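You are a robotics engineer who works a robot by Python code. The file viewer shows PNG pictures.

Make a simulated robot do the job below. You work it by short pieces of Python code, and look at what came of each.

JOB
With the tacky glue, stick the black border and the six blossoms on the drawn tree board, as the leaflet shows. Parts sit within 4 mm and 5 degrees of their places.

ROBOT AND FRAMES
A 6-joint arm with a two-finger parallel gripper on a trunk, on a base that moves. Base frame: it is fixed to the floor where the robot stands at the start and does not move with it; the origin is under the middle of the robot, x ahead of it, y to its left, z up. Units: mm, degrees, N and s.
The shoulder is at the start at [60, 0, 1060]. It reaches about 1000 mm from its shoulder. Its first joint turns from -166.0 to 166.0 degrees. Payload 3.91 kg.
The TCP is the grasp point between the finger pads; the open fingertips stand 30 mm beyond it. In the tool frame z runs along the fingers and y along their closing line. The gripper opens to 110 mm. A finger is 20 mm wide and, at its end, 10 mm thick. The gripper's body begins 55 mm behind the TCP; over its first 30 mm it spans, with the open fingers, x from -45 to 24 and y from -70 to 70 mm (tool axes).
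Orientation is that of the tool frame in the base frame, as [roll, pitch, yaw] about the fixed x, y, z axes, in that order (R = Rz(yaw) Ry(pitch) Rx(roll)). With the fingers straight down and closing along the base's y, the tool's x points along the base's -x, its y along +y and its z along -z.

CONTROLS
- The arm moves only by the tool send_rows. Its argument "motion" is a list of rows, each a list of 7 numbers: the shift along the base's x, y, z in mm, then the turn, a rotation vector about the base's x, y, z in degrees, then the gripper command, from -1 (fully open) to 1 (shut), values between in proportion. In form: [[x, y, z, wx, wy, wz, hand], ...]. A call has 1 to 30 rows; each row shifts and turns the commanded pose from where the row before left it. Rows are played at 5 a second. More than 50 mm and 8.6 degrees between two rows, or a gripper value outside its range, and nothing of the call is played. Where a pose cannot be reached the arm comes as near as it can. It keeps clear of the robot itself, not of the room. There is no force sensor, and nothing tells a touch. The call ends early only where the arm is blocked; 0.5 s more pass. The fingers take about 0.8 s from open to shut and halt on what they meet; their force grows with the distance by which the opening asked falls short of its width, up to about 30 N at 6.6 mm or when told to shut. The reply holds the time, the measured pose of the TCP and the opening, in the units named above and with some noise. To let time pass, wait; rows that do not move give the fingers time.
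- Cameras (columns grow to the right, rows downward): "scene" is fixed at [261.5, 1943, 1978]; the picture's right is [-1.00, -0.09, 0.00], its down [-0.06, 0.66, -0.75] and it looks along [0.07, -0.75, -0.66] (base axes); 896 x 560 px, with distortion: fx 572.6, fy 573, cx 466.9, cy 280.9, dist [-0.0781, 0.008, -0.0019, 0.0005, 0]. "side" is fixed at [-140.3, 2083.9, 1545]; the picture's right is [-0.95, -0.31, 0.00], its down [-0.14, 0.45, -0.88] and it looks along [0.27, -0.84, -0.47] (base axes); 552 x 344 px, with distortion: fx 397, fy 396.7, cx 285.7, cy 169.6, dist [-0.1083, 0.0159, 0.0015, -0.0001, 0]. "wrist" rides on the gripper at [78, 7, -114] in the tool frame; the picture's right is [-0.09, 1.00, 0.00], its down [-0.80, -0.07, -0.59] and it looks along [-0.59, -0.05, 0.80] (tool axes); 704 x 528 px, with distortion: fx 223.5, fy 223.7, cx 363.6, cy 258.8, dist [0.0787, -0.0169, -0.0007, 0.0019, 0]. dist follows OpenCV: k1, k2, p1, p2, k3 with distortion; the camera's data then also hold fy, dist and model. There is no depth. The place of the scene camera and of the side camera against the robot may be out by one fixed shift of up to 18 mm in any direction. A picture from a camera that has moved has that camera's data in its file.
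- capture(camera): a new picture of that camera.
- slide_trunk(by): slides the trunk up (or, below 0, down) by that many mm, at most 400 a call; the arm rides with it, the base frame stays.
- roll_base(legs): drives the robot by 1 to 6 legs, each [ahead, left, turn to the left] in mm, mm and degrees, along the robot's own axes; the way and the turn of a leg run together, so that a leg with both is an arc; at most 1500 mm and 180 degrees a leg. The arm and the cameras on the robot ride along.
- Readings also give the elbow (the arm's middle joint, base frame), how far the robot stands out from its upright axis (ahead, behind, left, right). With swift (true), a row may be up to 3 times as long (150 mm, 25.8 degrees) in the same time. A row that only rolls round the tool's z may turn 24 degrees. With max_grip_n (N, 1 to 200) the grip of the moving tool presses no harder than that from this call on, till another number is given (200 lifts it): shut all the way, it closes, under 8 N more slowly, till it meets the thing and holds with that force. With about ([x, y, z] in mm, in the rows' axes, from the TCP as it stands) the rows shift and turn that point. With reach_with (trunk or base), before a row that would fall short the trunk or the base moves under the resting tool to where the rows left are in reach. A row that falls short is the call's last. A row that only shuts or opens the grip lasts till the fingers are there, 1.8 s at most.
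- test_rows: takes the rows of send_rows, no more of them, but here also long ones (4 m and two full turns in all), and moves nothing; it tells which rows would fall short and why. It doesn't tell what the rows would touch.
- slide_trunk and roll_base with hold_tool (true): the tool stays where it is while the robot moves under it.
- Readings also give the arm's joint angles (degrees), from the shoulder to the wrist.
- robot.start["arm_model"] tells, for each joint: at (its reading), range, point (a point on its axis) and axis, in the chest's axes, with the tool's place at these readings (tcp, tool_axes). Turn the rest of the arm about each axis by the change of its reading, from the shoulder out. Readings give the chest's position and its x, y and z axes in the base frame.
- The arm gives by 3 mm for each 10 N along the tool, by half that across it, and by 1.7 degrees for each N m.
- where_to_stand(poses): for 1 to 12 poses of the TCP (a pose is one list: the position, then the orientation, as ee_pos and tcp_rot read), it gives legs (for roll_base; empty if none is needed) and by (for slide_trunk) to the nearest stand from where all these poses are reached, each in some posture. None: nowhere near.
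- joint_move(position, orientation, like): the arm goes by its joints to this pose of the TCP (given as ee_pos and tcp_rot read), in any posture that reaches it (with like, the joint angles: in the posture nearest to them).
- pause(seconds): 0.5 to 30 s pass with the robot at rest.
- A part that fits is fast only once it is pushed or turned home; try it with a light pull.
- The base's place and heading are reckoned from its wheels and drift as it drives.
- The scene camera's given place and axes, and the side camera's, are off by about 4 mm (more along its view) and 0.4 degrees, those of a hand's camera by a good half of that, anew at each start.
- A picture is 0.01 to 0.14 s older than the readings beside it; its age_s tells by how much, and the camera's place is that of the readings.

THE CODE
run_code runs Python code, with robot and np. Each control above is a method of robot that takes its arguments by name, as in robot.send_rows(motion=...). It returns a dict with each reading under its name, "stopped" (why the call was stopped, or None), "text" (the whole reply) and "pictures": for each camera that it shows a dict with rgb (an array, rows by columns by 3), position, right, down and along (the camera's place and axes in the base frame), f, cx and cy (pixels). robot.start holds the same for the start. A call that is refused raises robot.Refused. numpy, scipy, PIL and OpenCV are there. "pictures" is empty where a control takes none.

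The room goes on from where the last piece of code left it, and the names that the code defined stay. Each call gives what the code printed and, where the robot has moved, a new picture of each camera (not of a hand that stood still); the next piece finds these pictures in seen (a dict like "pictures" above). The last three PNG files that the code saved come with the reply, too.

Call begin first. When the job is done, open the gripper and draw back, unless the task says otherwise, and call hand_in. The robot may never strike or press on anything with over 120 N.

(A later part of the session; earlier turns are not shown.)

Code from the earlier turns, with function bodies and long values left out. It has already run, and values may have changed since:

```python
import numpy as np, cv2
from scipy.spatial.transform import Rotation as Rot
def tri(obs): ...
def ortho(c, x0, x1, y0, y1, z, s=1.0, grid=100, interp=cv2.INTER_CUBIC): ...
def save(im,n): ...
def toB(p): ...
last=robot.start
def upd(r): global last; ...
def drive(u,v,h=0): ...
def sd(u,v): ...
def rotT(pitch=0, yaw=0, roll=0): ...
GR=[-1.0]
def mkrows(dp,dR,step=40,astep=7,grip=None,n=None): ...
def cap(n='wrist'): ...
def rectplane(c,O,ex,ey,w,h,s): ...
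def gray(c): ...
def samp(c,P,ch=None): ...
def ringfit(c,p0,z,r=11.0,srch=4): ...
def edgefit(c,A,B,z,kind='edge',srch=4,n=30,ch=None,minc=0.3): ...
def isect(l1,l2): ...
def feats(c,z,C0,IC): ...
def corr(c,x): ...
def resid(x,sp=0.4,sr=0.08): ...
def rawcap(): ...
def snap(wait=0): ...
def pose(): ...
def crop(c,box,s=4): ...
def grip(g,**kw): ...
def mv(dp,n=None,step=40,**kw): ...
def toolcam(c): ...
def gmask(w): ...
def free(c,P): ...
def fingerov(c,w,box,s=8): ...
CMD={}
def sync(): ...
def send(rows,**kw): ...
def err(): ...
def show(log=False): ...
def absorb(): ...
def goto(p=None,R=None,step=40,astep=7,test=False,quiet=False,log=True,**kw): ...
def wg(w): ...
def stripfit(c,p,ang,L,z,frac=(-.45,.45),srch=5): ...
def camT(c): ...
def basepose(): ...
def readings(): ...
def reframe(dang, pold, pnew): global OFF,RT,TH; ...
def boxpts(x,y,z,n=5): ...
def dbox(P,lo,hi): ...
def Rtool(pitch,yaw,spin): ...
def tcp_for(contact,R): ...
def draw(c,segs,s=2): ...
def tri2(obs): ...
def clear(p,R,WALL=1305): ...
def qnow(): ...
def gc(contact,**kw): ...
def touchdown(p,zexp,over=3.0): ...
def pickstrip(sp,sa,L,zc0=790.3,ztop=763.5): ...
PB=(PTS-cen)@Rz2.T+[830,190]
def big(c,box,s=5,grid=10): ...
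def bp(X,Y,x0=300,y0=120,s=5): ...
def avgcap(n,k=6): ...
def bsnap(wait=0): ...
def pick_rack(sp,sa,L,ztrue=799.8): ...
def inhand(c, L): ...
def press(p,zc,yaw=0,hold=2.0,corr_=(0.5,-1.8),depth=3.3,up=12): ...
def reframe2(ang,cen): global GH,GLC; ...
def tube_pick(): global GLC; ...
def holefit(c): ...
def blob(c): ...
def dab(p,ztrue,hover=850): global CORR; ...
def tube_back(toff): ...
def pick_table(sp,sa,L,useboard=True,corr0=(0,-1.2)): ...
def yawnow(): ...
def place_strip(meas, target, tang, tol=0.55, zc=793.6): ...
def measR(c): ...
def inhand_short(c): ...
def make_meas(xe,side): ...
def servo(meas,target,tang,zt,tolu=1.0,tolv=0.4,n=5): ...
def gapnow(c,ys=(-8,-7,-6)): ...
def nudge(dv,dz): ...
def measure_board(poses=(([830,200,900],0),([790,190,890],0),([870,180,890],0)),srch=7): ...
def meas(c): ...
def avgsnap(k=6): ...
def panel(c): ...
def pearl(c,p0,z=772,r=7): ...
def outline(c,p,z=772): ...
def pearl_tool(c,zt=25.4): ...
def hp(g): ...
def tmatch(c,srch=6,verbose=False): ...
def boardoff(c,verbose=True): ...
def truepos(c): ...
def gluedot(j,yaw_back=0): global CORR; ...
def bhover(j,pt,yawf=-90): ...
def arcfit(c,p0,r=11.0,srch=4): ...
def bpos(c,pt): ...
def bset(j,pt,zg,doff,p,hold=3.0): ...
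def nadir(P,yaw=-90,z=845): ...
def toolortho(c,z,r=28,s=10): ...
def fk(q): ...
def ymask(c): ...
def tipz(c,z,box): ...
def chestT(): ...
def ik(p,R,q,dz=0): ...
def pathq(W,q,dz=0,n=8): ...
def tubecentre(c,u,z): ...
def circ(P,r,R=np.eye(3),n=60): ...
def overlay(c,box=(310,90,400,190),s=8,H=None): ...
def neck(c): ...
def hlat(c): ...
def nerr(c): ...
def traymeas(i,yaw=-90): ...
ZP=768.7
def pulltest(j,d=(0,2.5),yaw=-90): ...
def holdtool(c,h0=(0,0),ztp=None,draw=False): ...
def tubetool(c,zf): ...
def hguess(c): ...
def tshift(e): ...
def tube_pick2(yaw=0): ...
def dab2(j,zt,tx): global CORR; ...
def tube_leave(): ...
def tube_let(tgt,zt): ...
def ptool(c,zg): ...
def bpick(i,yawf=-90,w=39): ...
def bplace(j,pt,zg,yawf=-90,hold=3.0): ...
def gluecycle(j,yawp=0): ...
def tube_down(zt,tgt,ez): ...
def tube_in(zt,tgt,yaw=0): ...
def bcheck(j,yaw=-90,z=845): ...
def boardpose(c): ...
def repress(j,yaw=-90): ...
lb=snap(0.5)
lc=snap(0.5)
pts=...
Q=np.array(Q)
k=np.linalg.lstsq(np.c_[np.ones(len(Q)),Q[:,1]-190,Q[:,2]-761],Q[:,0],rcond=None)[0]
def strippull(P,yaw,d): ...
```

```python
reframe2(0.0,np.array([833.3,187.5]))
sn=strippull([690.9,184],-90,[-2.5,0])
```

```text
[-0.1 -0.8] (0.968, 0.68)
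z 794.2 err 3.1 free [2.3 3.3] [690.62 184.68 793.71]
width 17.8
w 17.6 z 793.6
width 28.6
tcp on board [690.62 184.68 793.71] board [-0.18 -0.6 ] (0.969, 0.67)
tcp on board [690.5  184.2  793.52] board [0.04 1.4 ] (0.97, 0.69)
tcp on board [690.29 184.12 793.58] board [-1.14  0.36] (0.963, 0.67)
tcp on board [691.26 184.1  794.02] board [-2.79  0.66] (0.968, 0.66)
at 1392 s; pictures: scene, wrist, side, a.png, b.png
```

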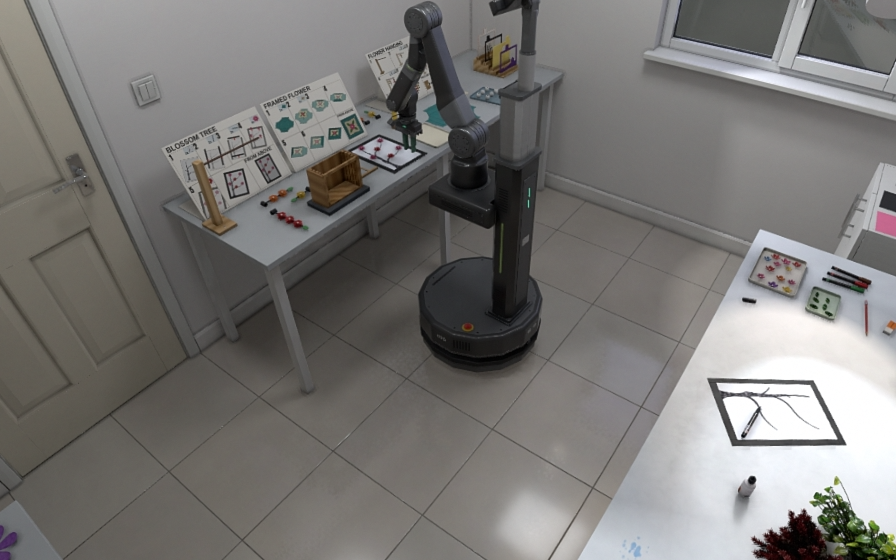

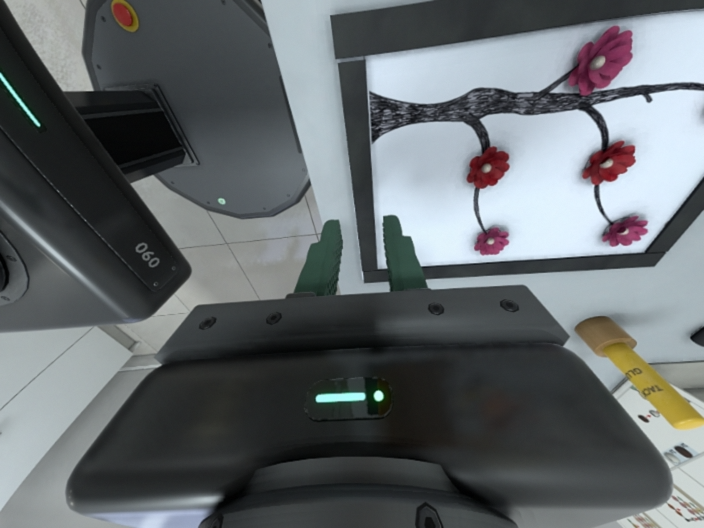

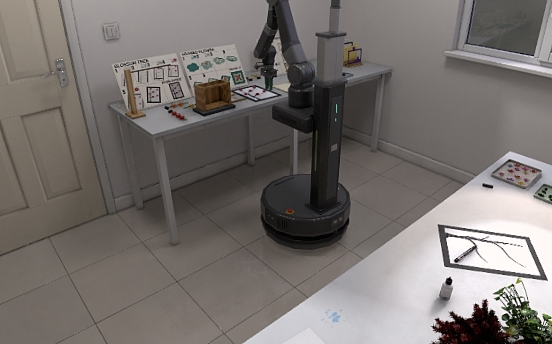

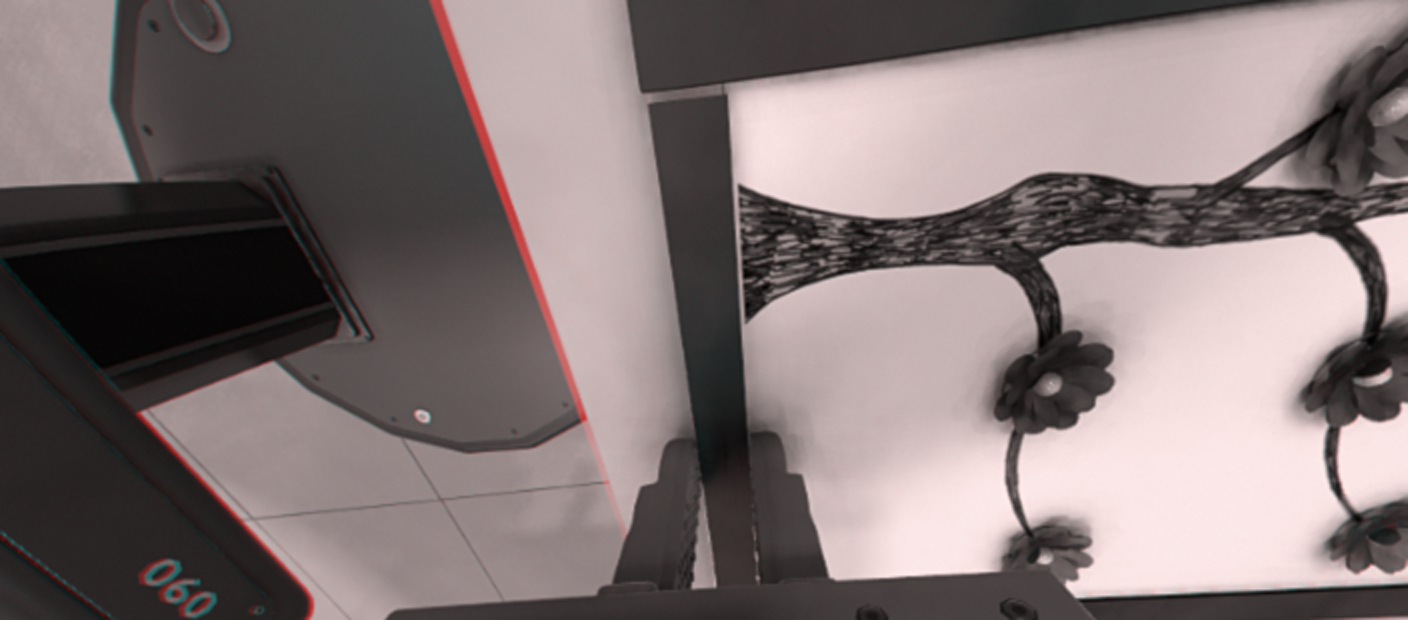

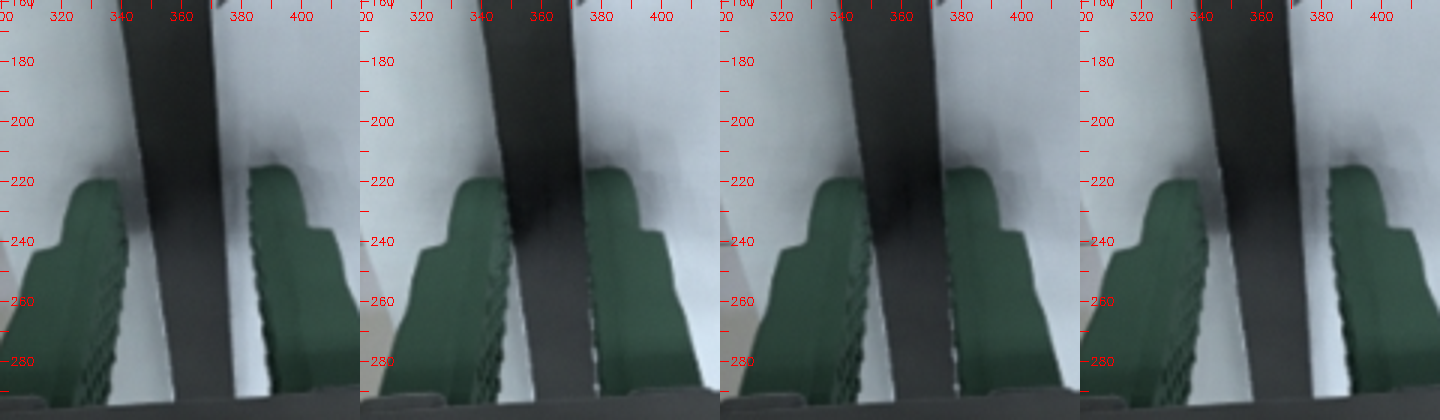

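```python
GR[0]=-1.0
def toboard(c):
    a,d,s=boardpose(c); R=Rot.from_euler('z',-a,degrees=True).as_matrix(); o=np.array([830,190,0.]); q={k:v for k,v in c.items() if k not in ('bo','bos')}
    q['position']=o+R@(c['position']-o)
    for k in ('right','down','along'): q[k]=R@c[k]
    d=tmatch(q,7)[0]; q['position']=q['position']-np.r_[d,0]; return q,a,d,s
views=[]
goto([720,184,890],quiet=True,max_grip_n=20)
for p,yw in (([830,150,900],-90),([830,120,925],-90),([830,195,905],0),([800,190,900],0)):
    goto(p,rotT(0,yw),quiet=True); views.append(snap(0.5))
res={j:[] for j in range(6)}; qs=[]
for c in views:
    q,a,d,s=toboard(c); qs.append(q); print('view',a,d,s)
    for j in range(6):
        if free(q,np.array([[*PB[j],ZP]])+np.array([[0,0,0],[16,0,0],[-16,0,0],[0,16,0],[0,-16,0]])).all():
            pp=pearl(q,PB[j],z=ZP)
            if pp is not None: res[j].append(pp-PB[j])
for j in range(6): print(j,np.round(res[j],1).tolist(),'mean',np.mean(res[j],0).round(1))
import io,contextlib
for nm,p,ang,L in (('left',(828.8,287.1),0,297),('right',(831.5,93.8),0,297),('far',(970.7,190.6),90,174),('near',(690.9,190.1),90,174)):
    out=[]
    for q in qs:
        try:
            with contextlib.redirect_stdout(io.StringIO()): r=stripfit(q,p,ang,L,767,srch=3)
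            out.append([*np.round(r[0],1),round(r[1],1)])
        except Exception as e: pass
    print(nm,np.array(out).tolist())
im=ortho(qs[1],665,995,70,310,766,3.5,grid=0)
for q in PB[:6]: cv2.circle(im,(int((310-q[1])*3.5),int((995-q[0])*3.5)),14,(0,255,0),1)
save(im,'a.png')
```

```text
view 0.55 [-2.25  1.16] 0.991
view 0.51 [-3.94  0.43] 0.99
view 0.45 [-2.97 -0.47] 0.995
view 0.47 [-3.27  1.24] 0.996
0 [[0.1, -2.8], [1.0, -2.9], [1.1, -2.8]] mean [ 0.7 -2.8]
1 [[-0.0, -1.0], [0.5, -1.2], [1.1, -1.4], [1.1, -1.5]] mean [ 0.6 -1.3]
2 [[0.5, -0.4], [0.7, -0.6], [0.9, -0.6], [1.0, -0.7]] mean [ 0.8 -0.6]
3 [[-1.1, 0.7]] mean [-1.1  0.7]
4 [[-1.6, -0.4], [-1.5, -0.7], [-0.8, -1.0], [-0.8, -0.9]] mean [-1.2 -0.7]
5 [[-0.2, 0.7], [-0.2, 0.6], [0.2, 0.4], [0.2, 0.4]] mean [0.  0.5]
left [[829.2, 286.9, 0.0], [828.8, 286.9, 0.1]]
right [[830.3, 95.0, -0.1], [831.0, 94.5, -0.0], [830.7, 93.9, 0.0], [831.5, 94.1, 0.0]]
far [[969.9, 189.6, 89.9], [970.4, 172.2, 89.9], [970.4, 190.6, 90.0]]
near [[691.8, 190.1, 90.1], [691.4, 172.4, 90.1], [691.3, 190.4, 90.1]]
at 1400 s; pictures: scene, wrist, side, a.png
```

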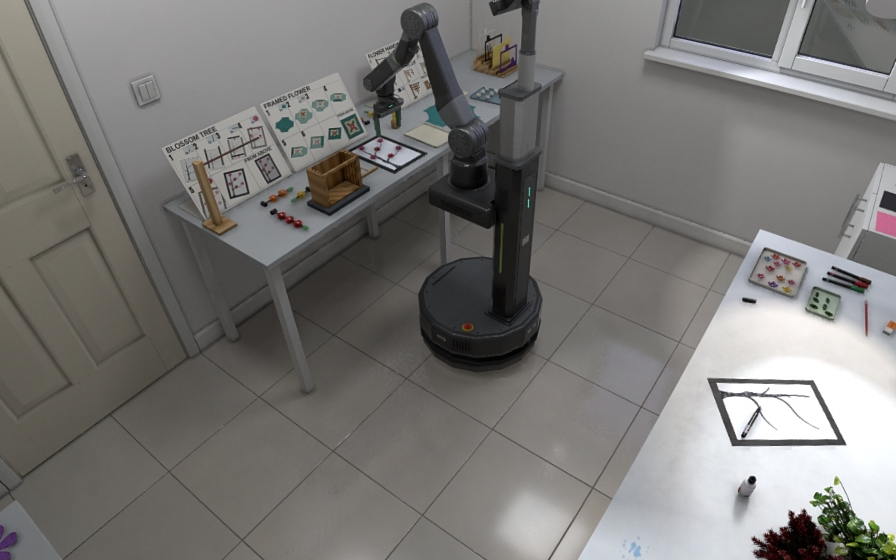

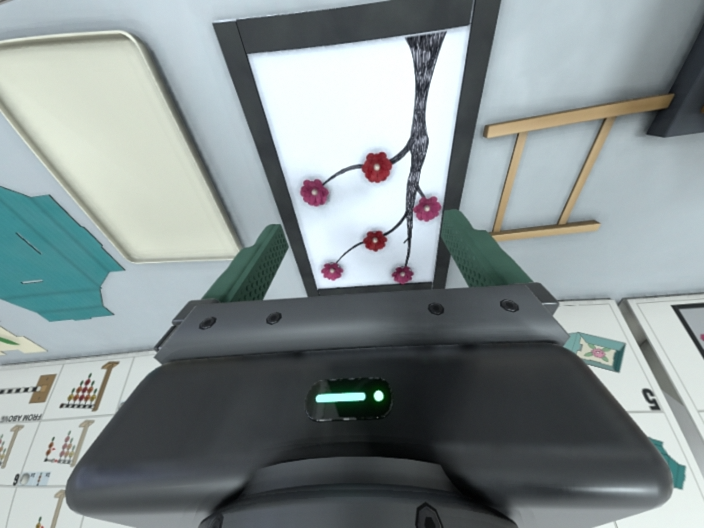

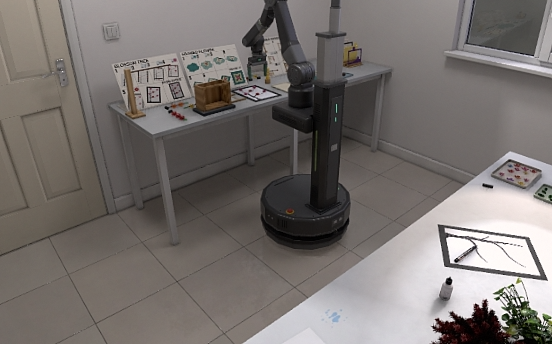

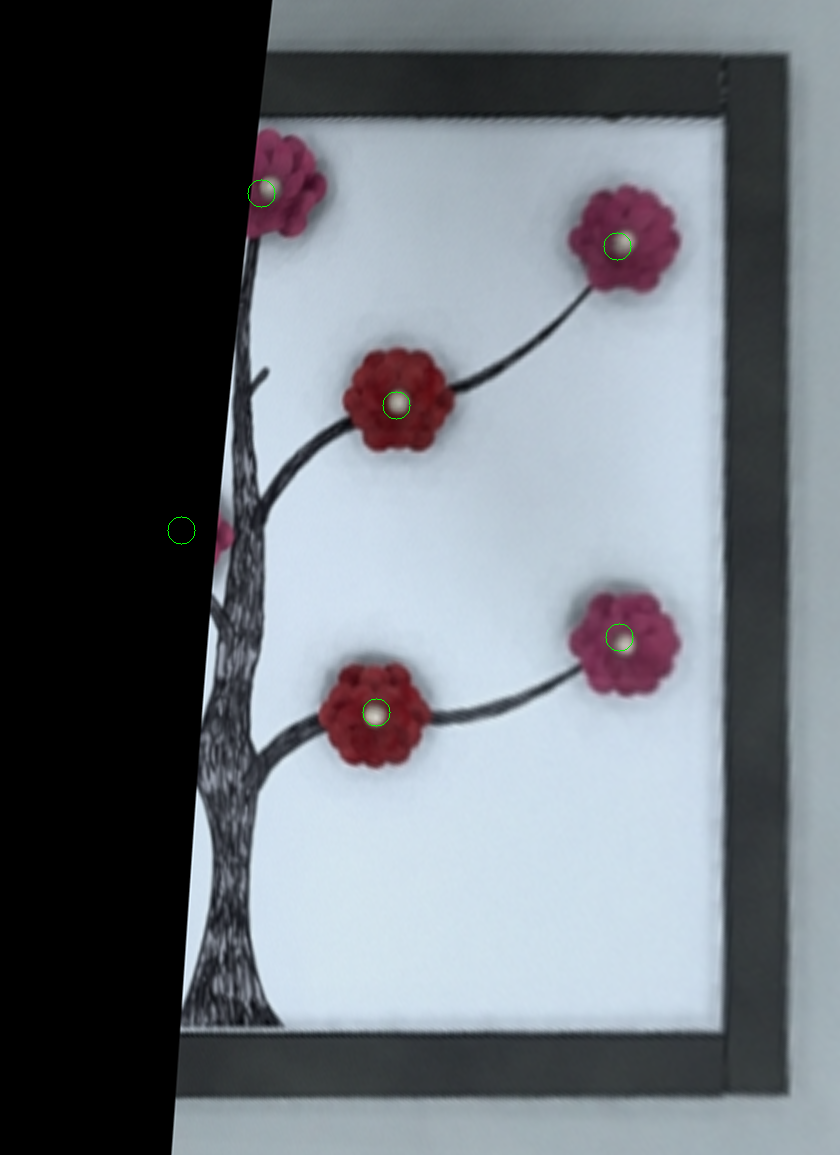

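```python
goto([860,110,960],rotT(0,0),quiet=True); c=snap(0.5); save(big(c,(120,40,560,320),3),'a.png')
goto([720,170,1020],quiet=True); upd(robot.pause(seconds=5)); print(last['width'],last['clock'])
```

```text
110.0 1407.7
at 1408 s; pictures: scene, wrist, side, a.png
```

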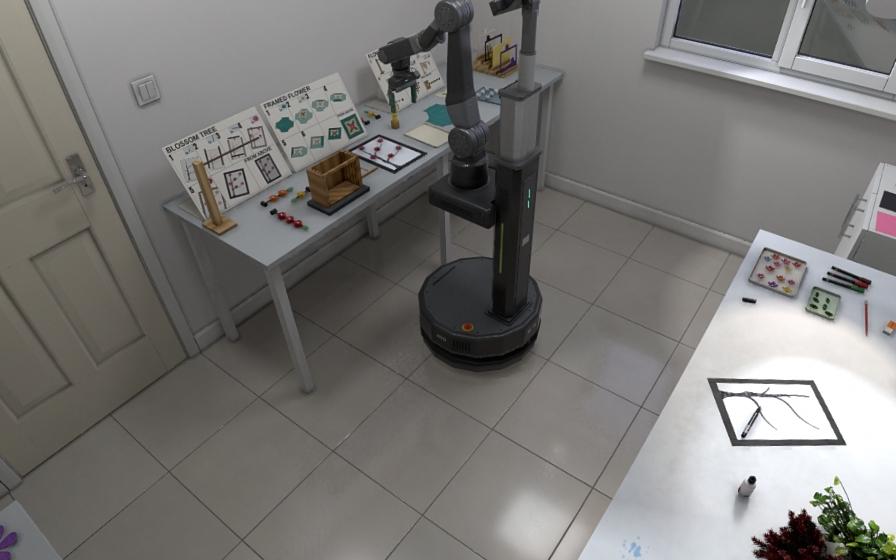

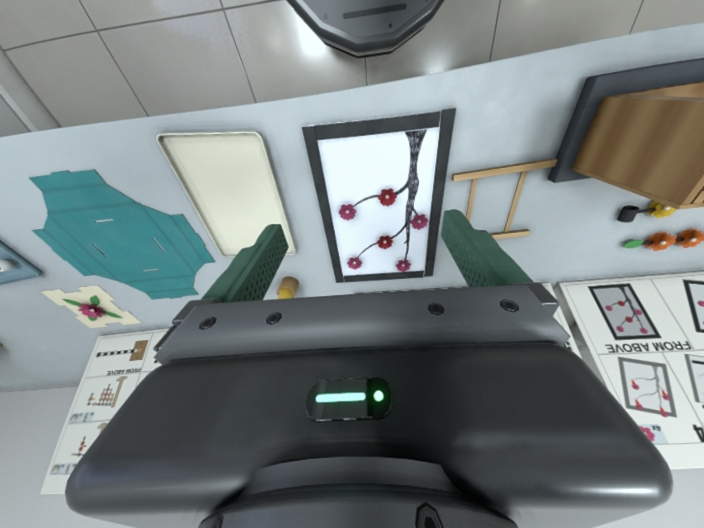

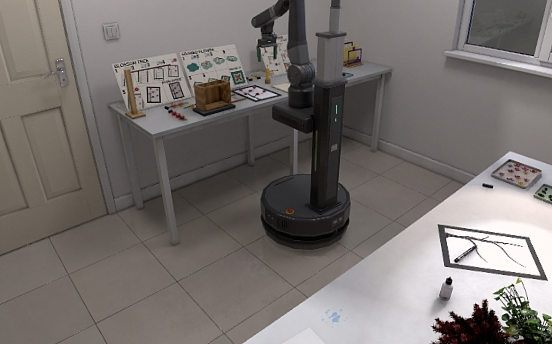

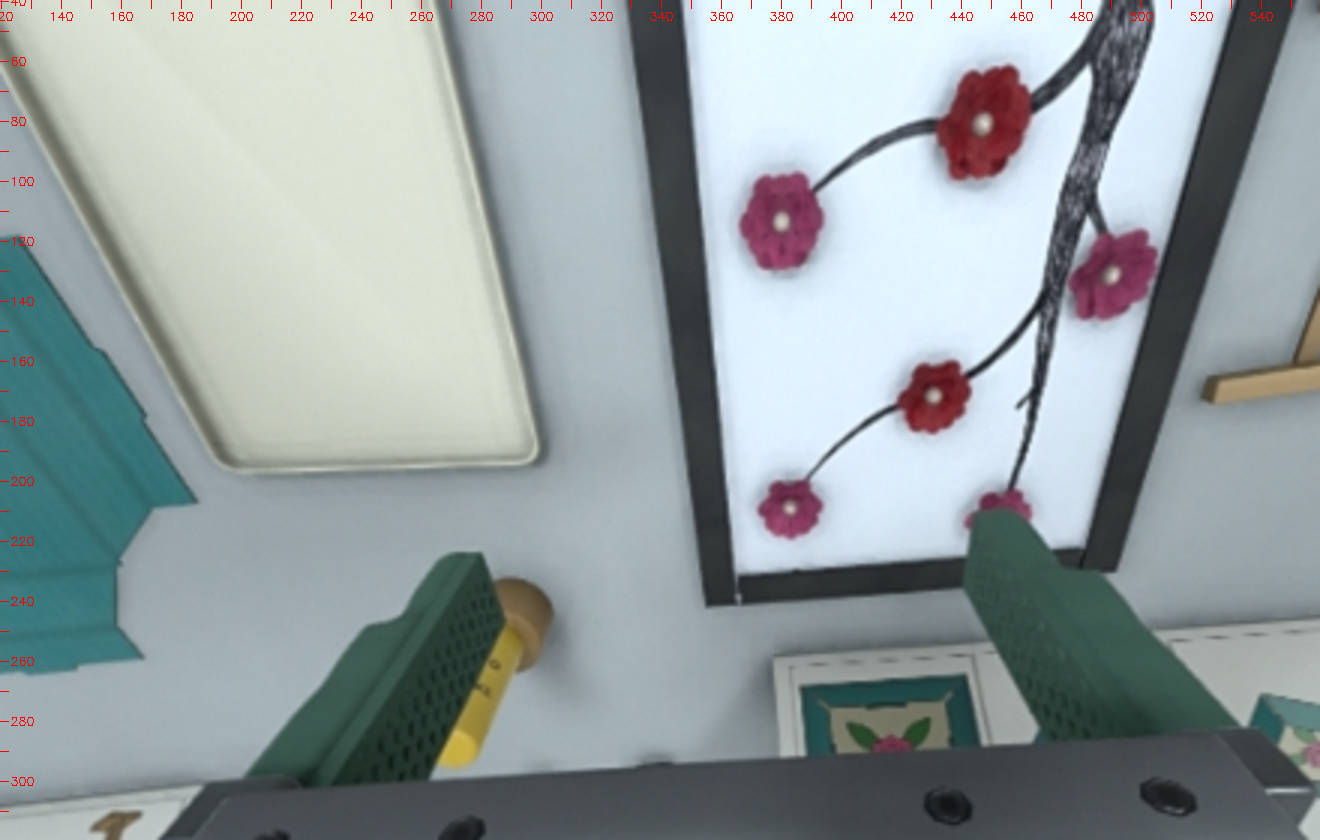

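Request:
hand_in()

```text
Handed in.
```

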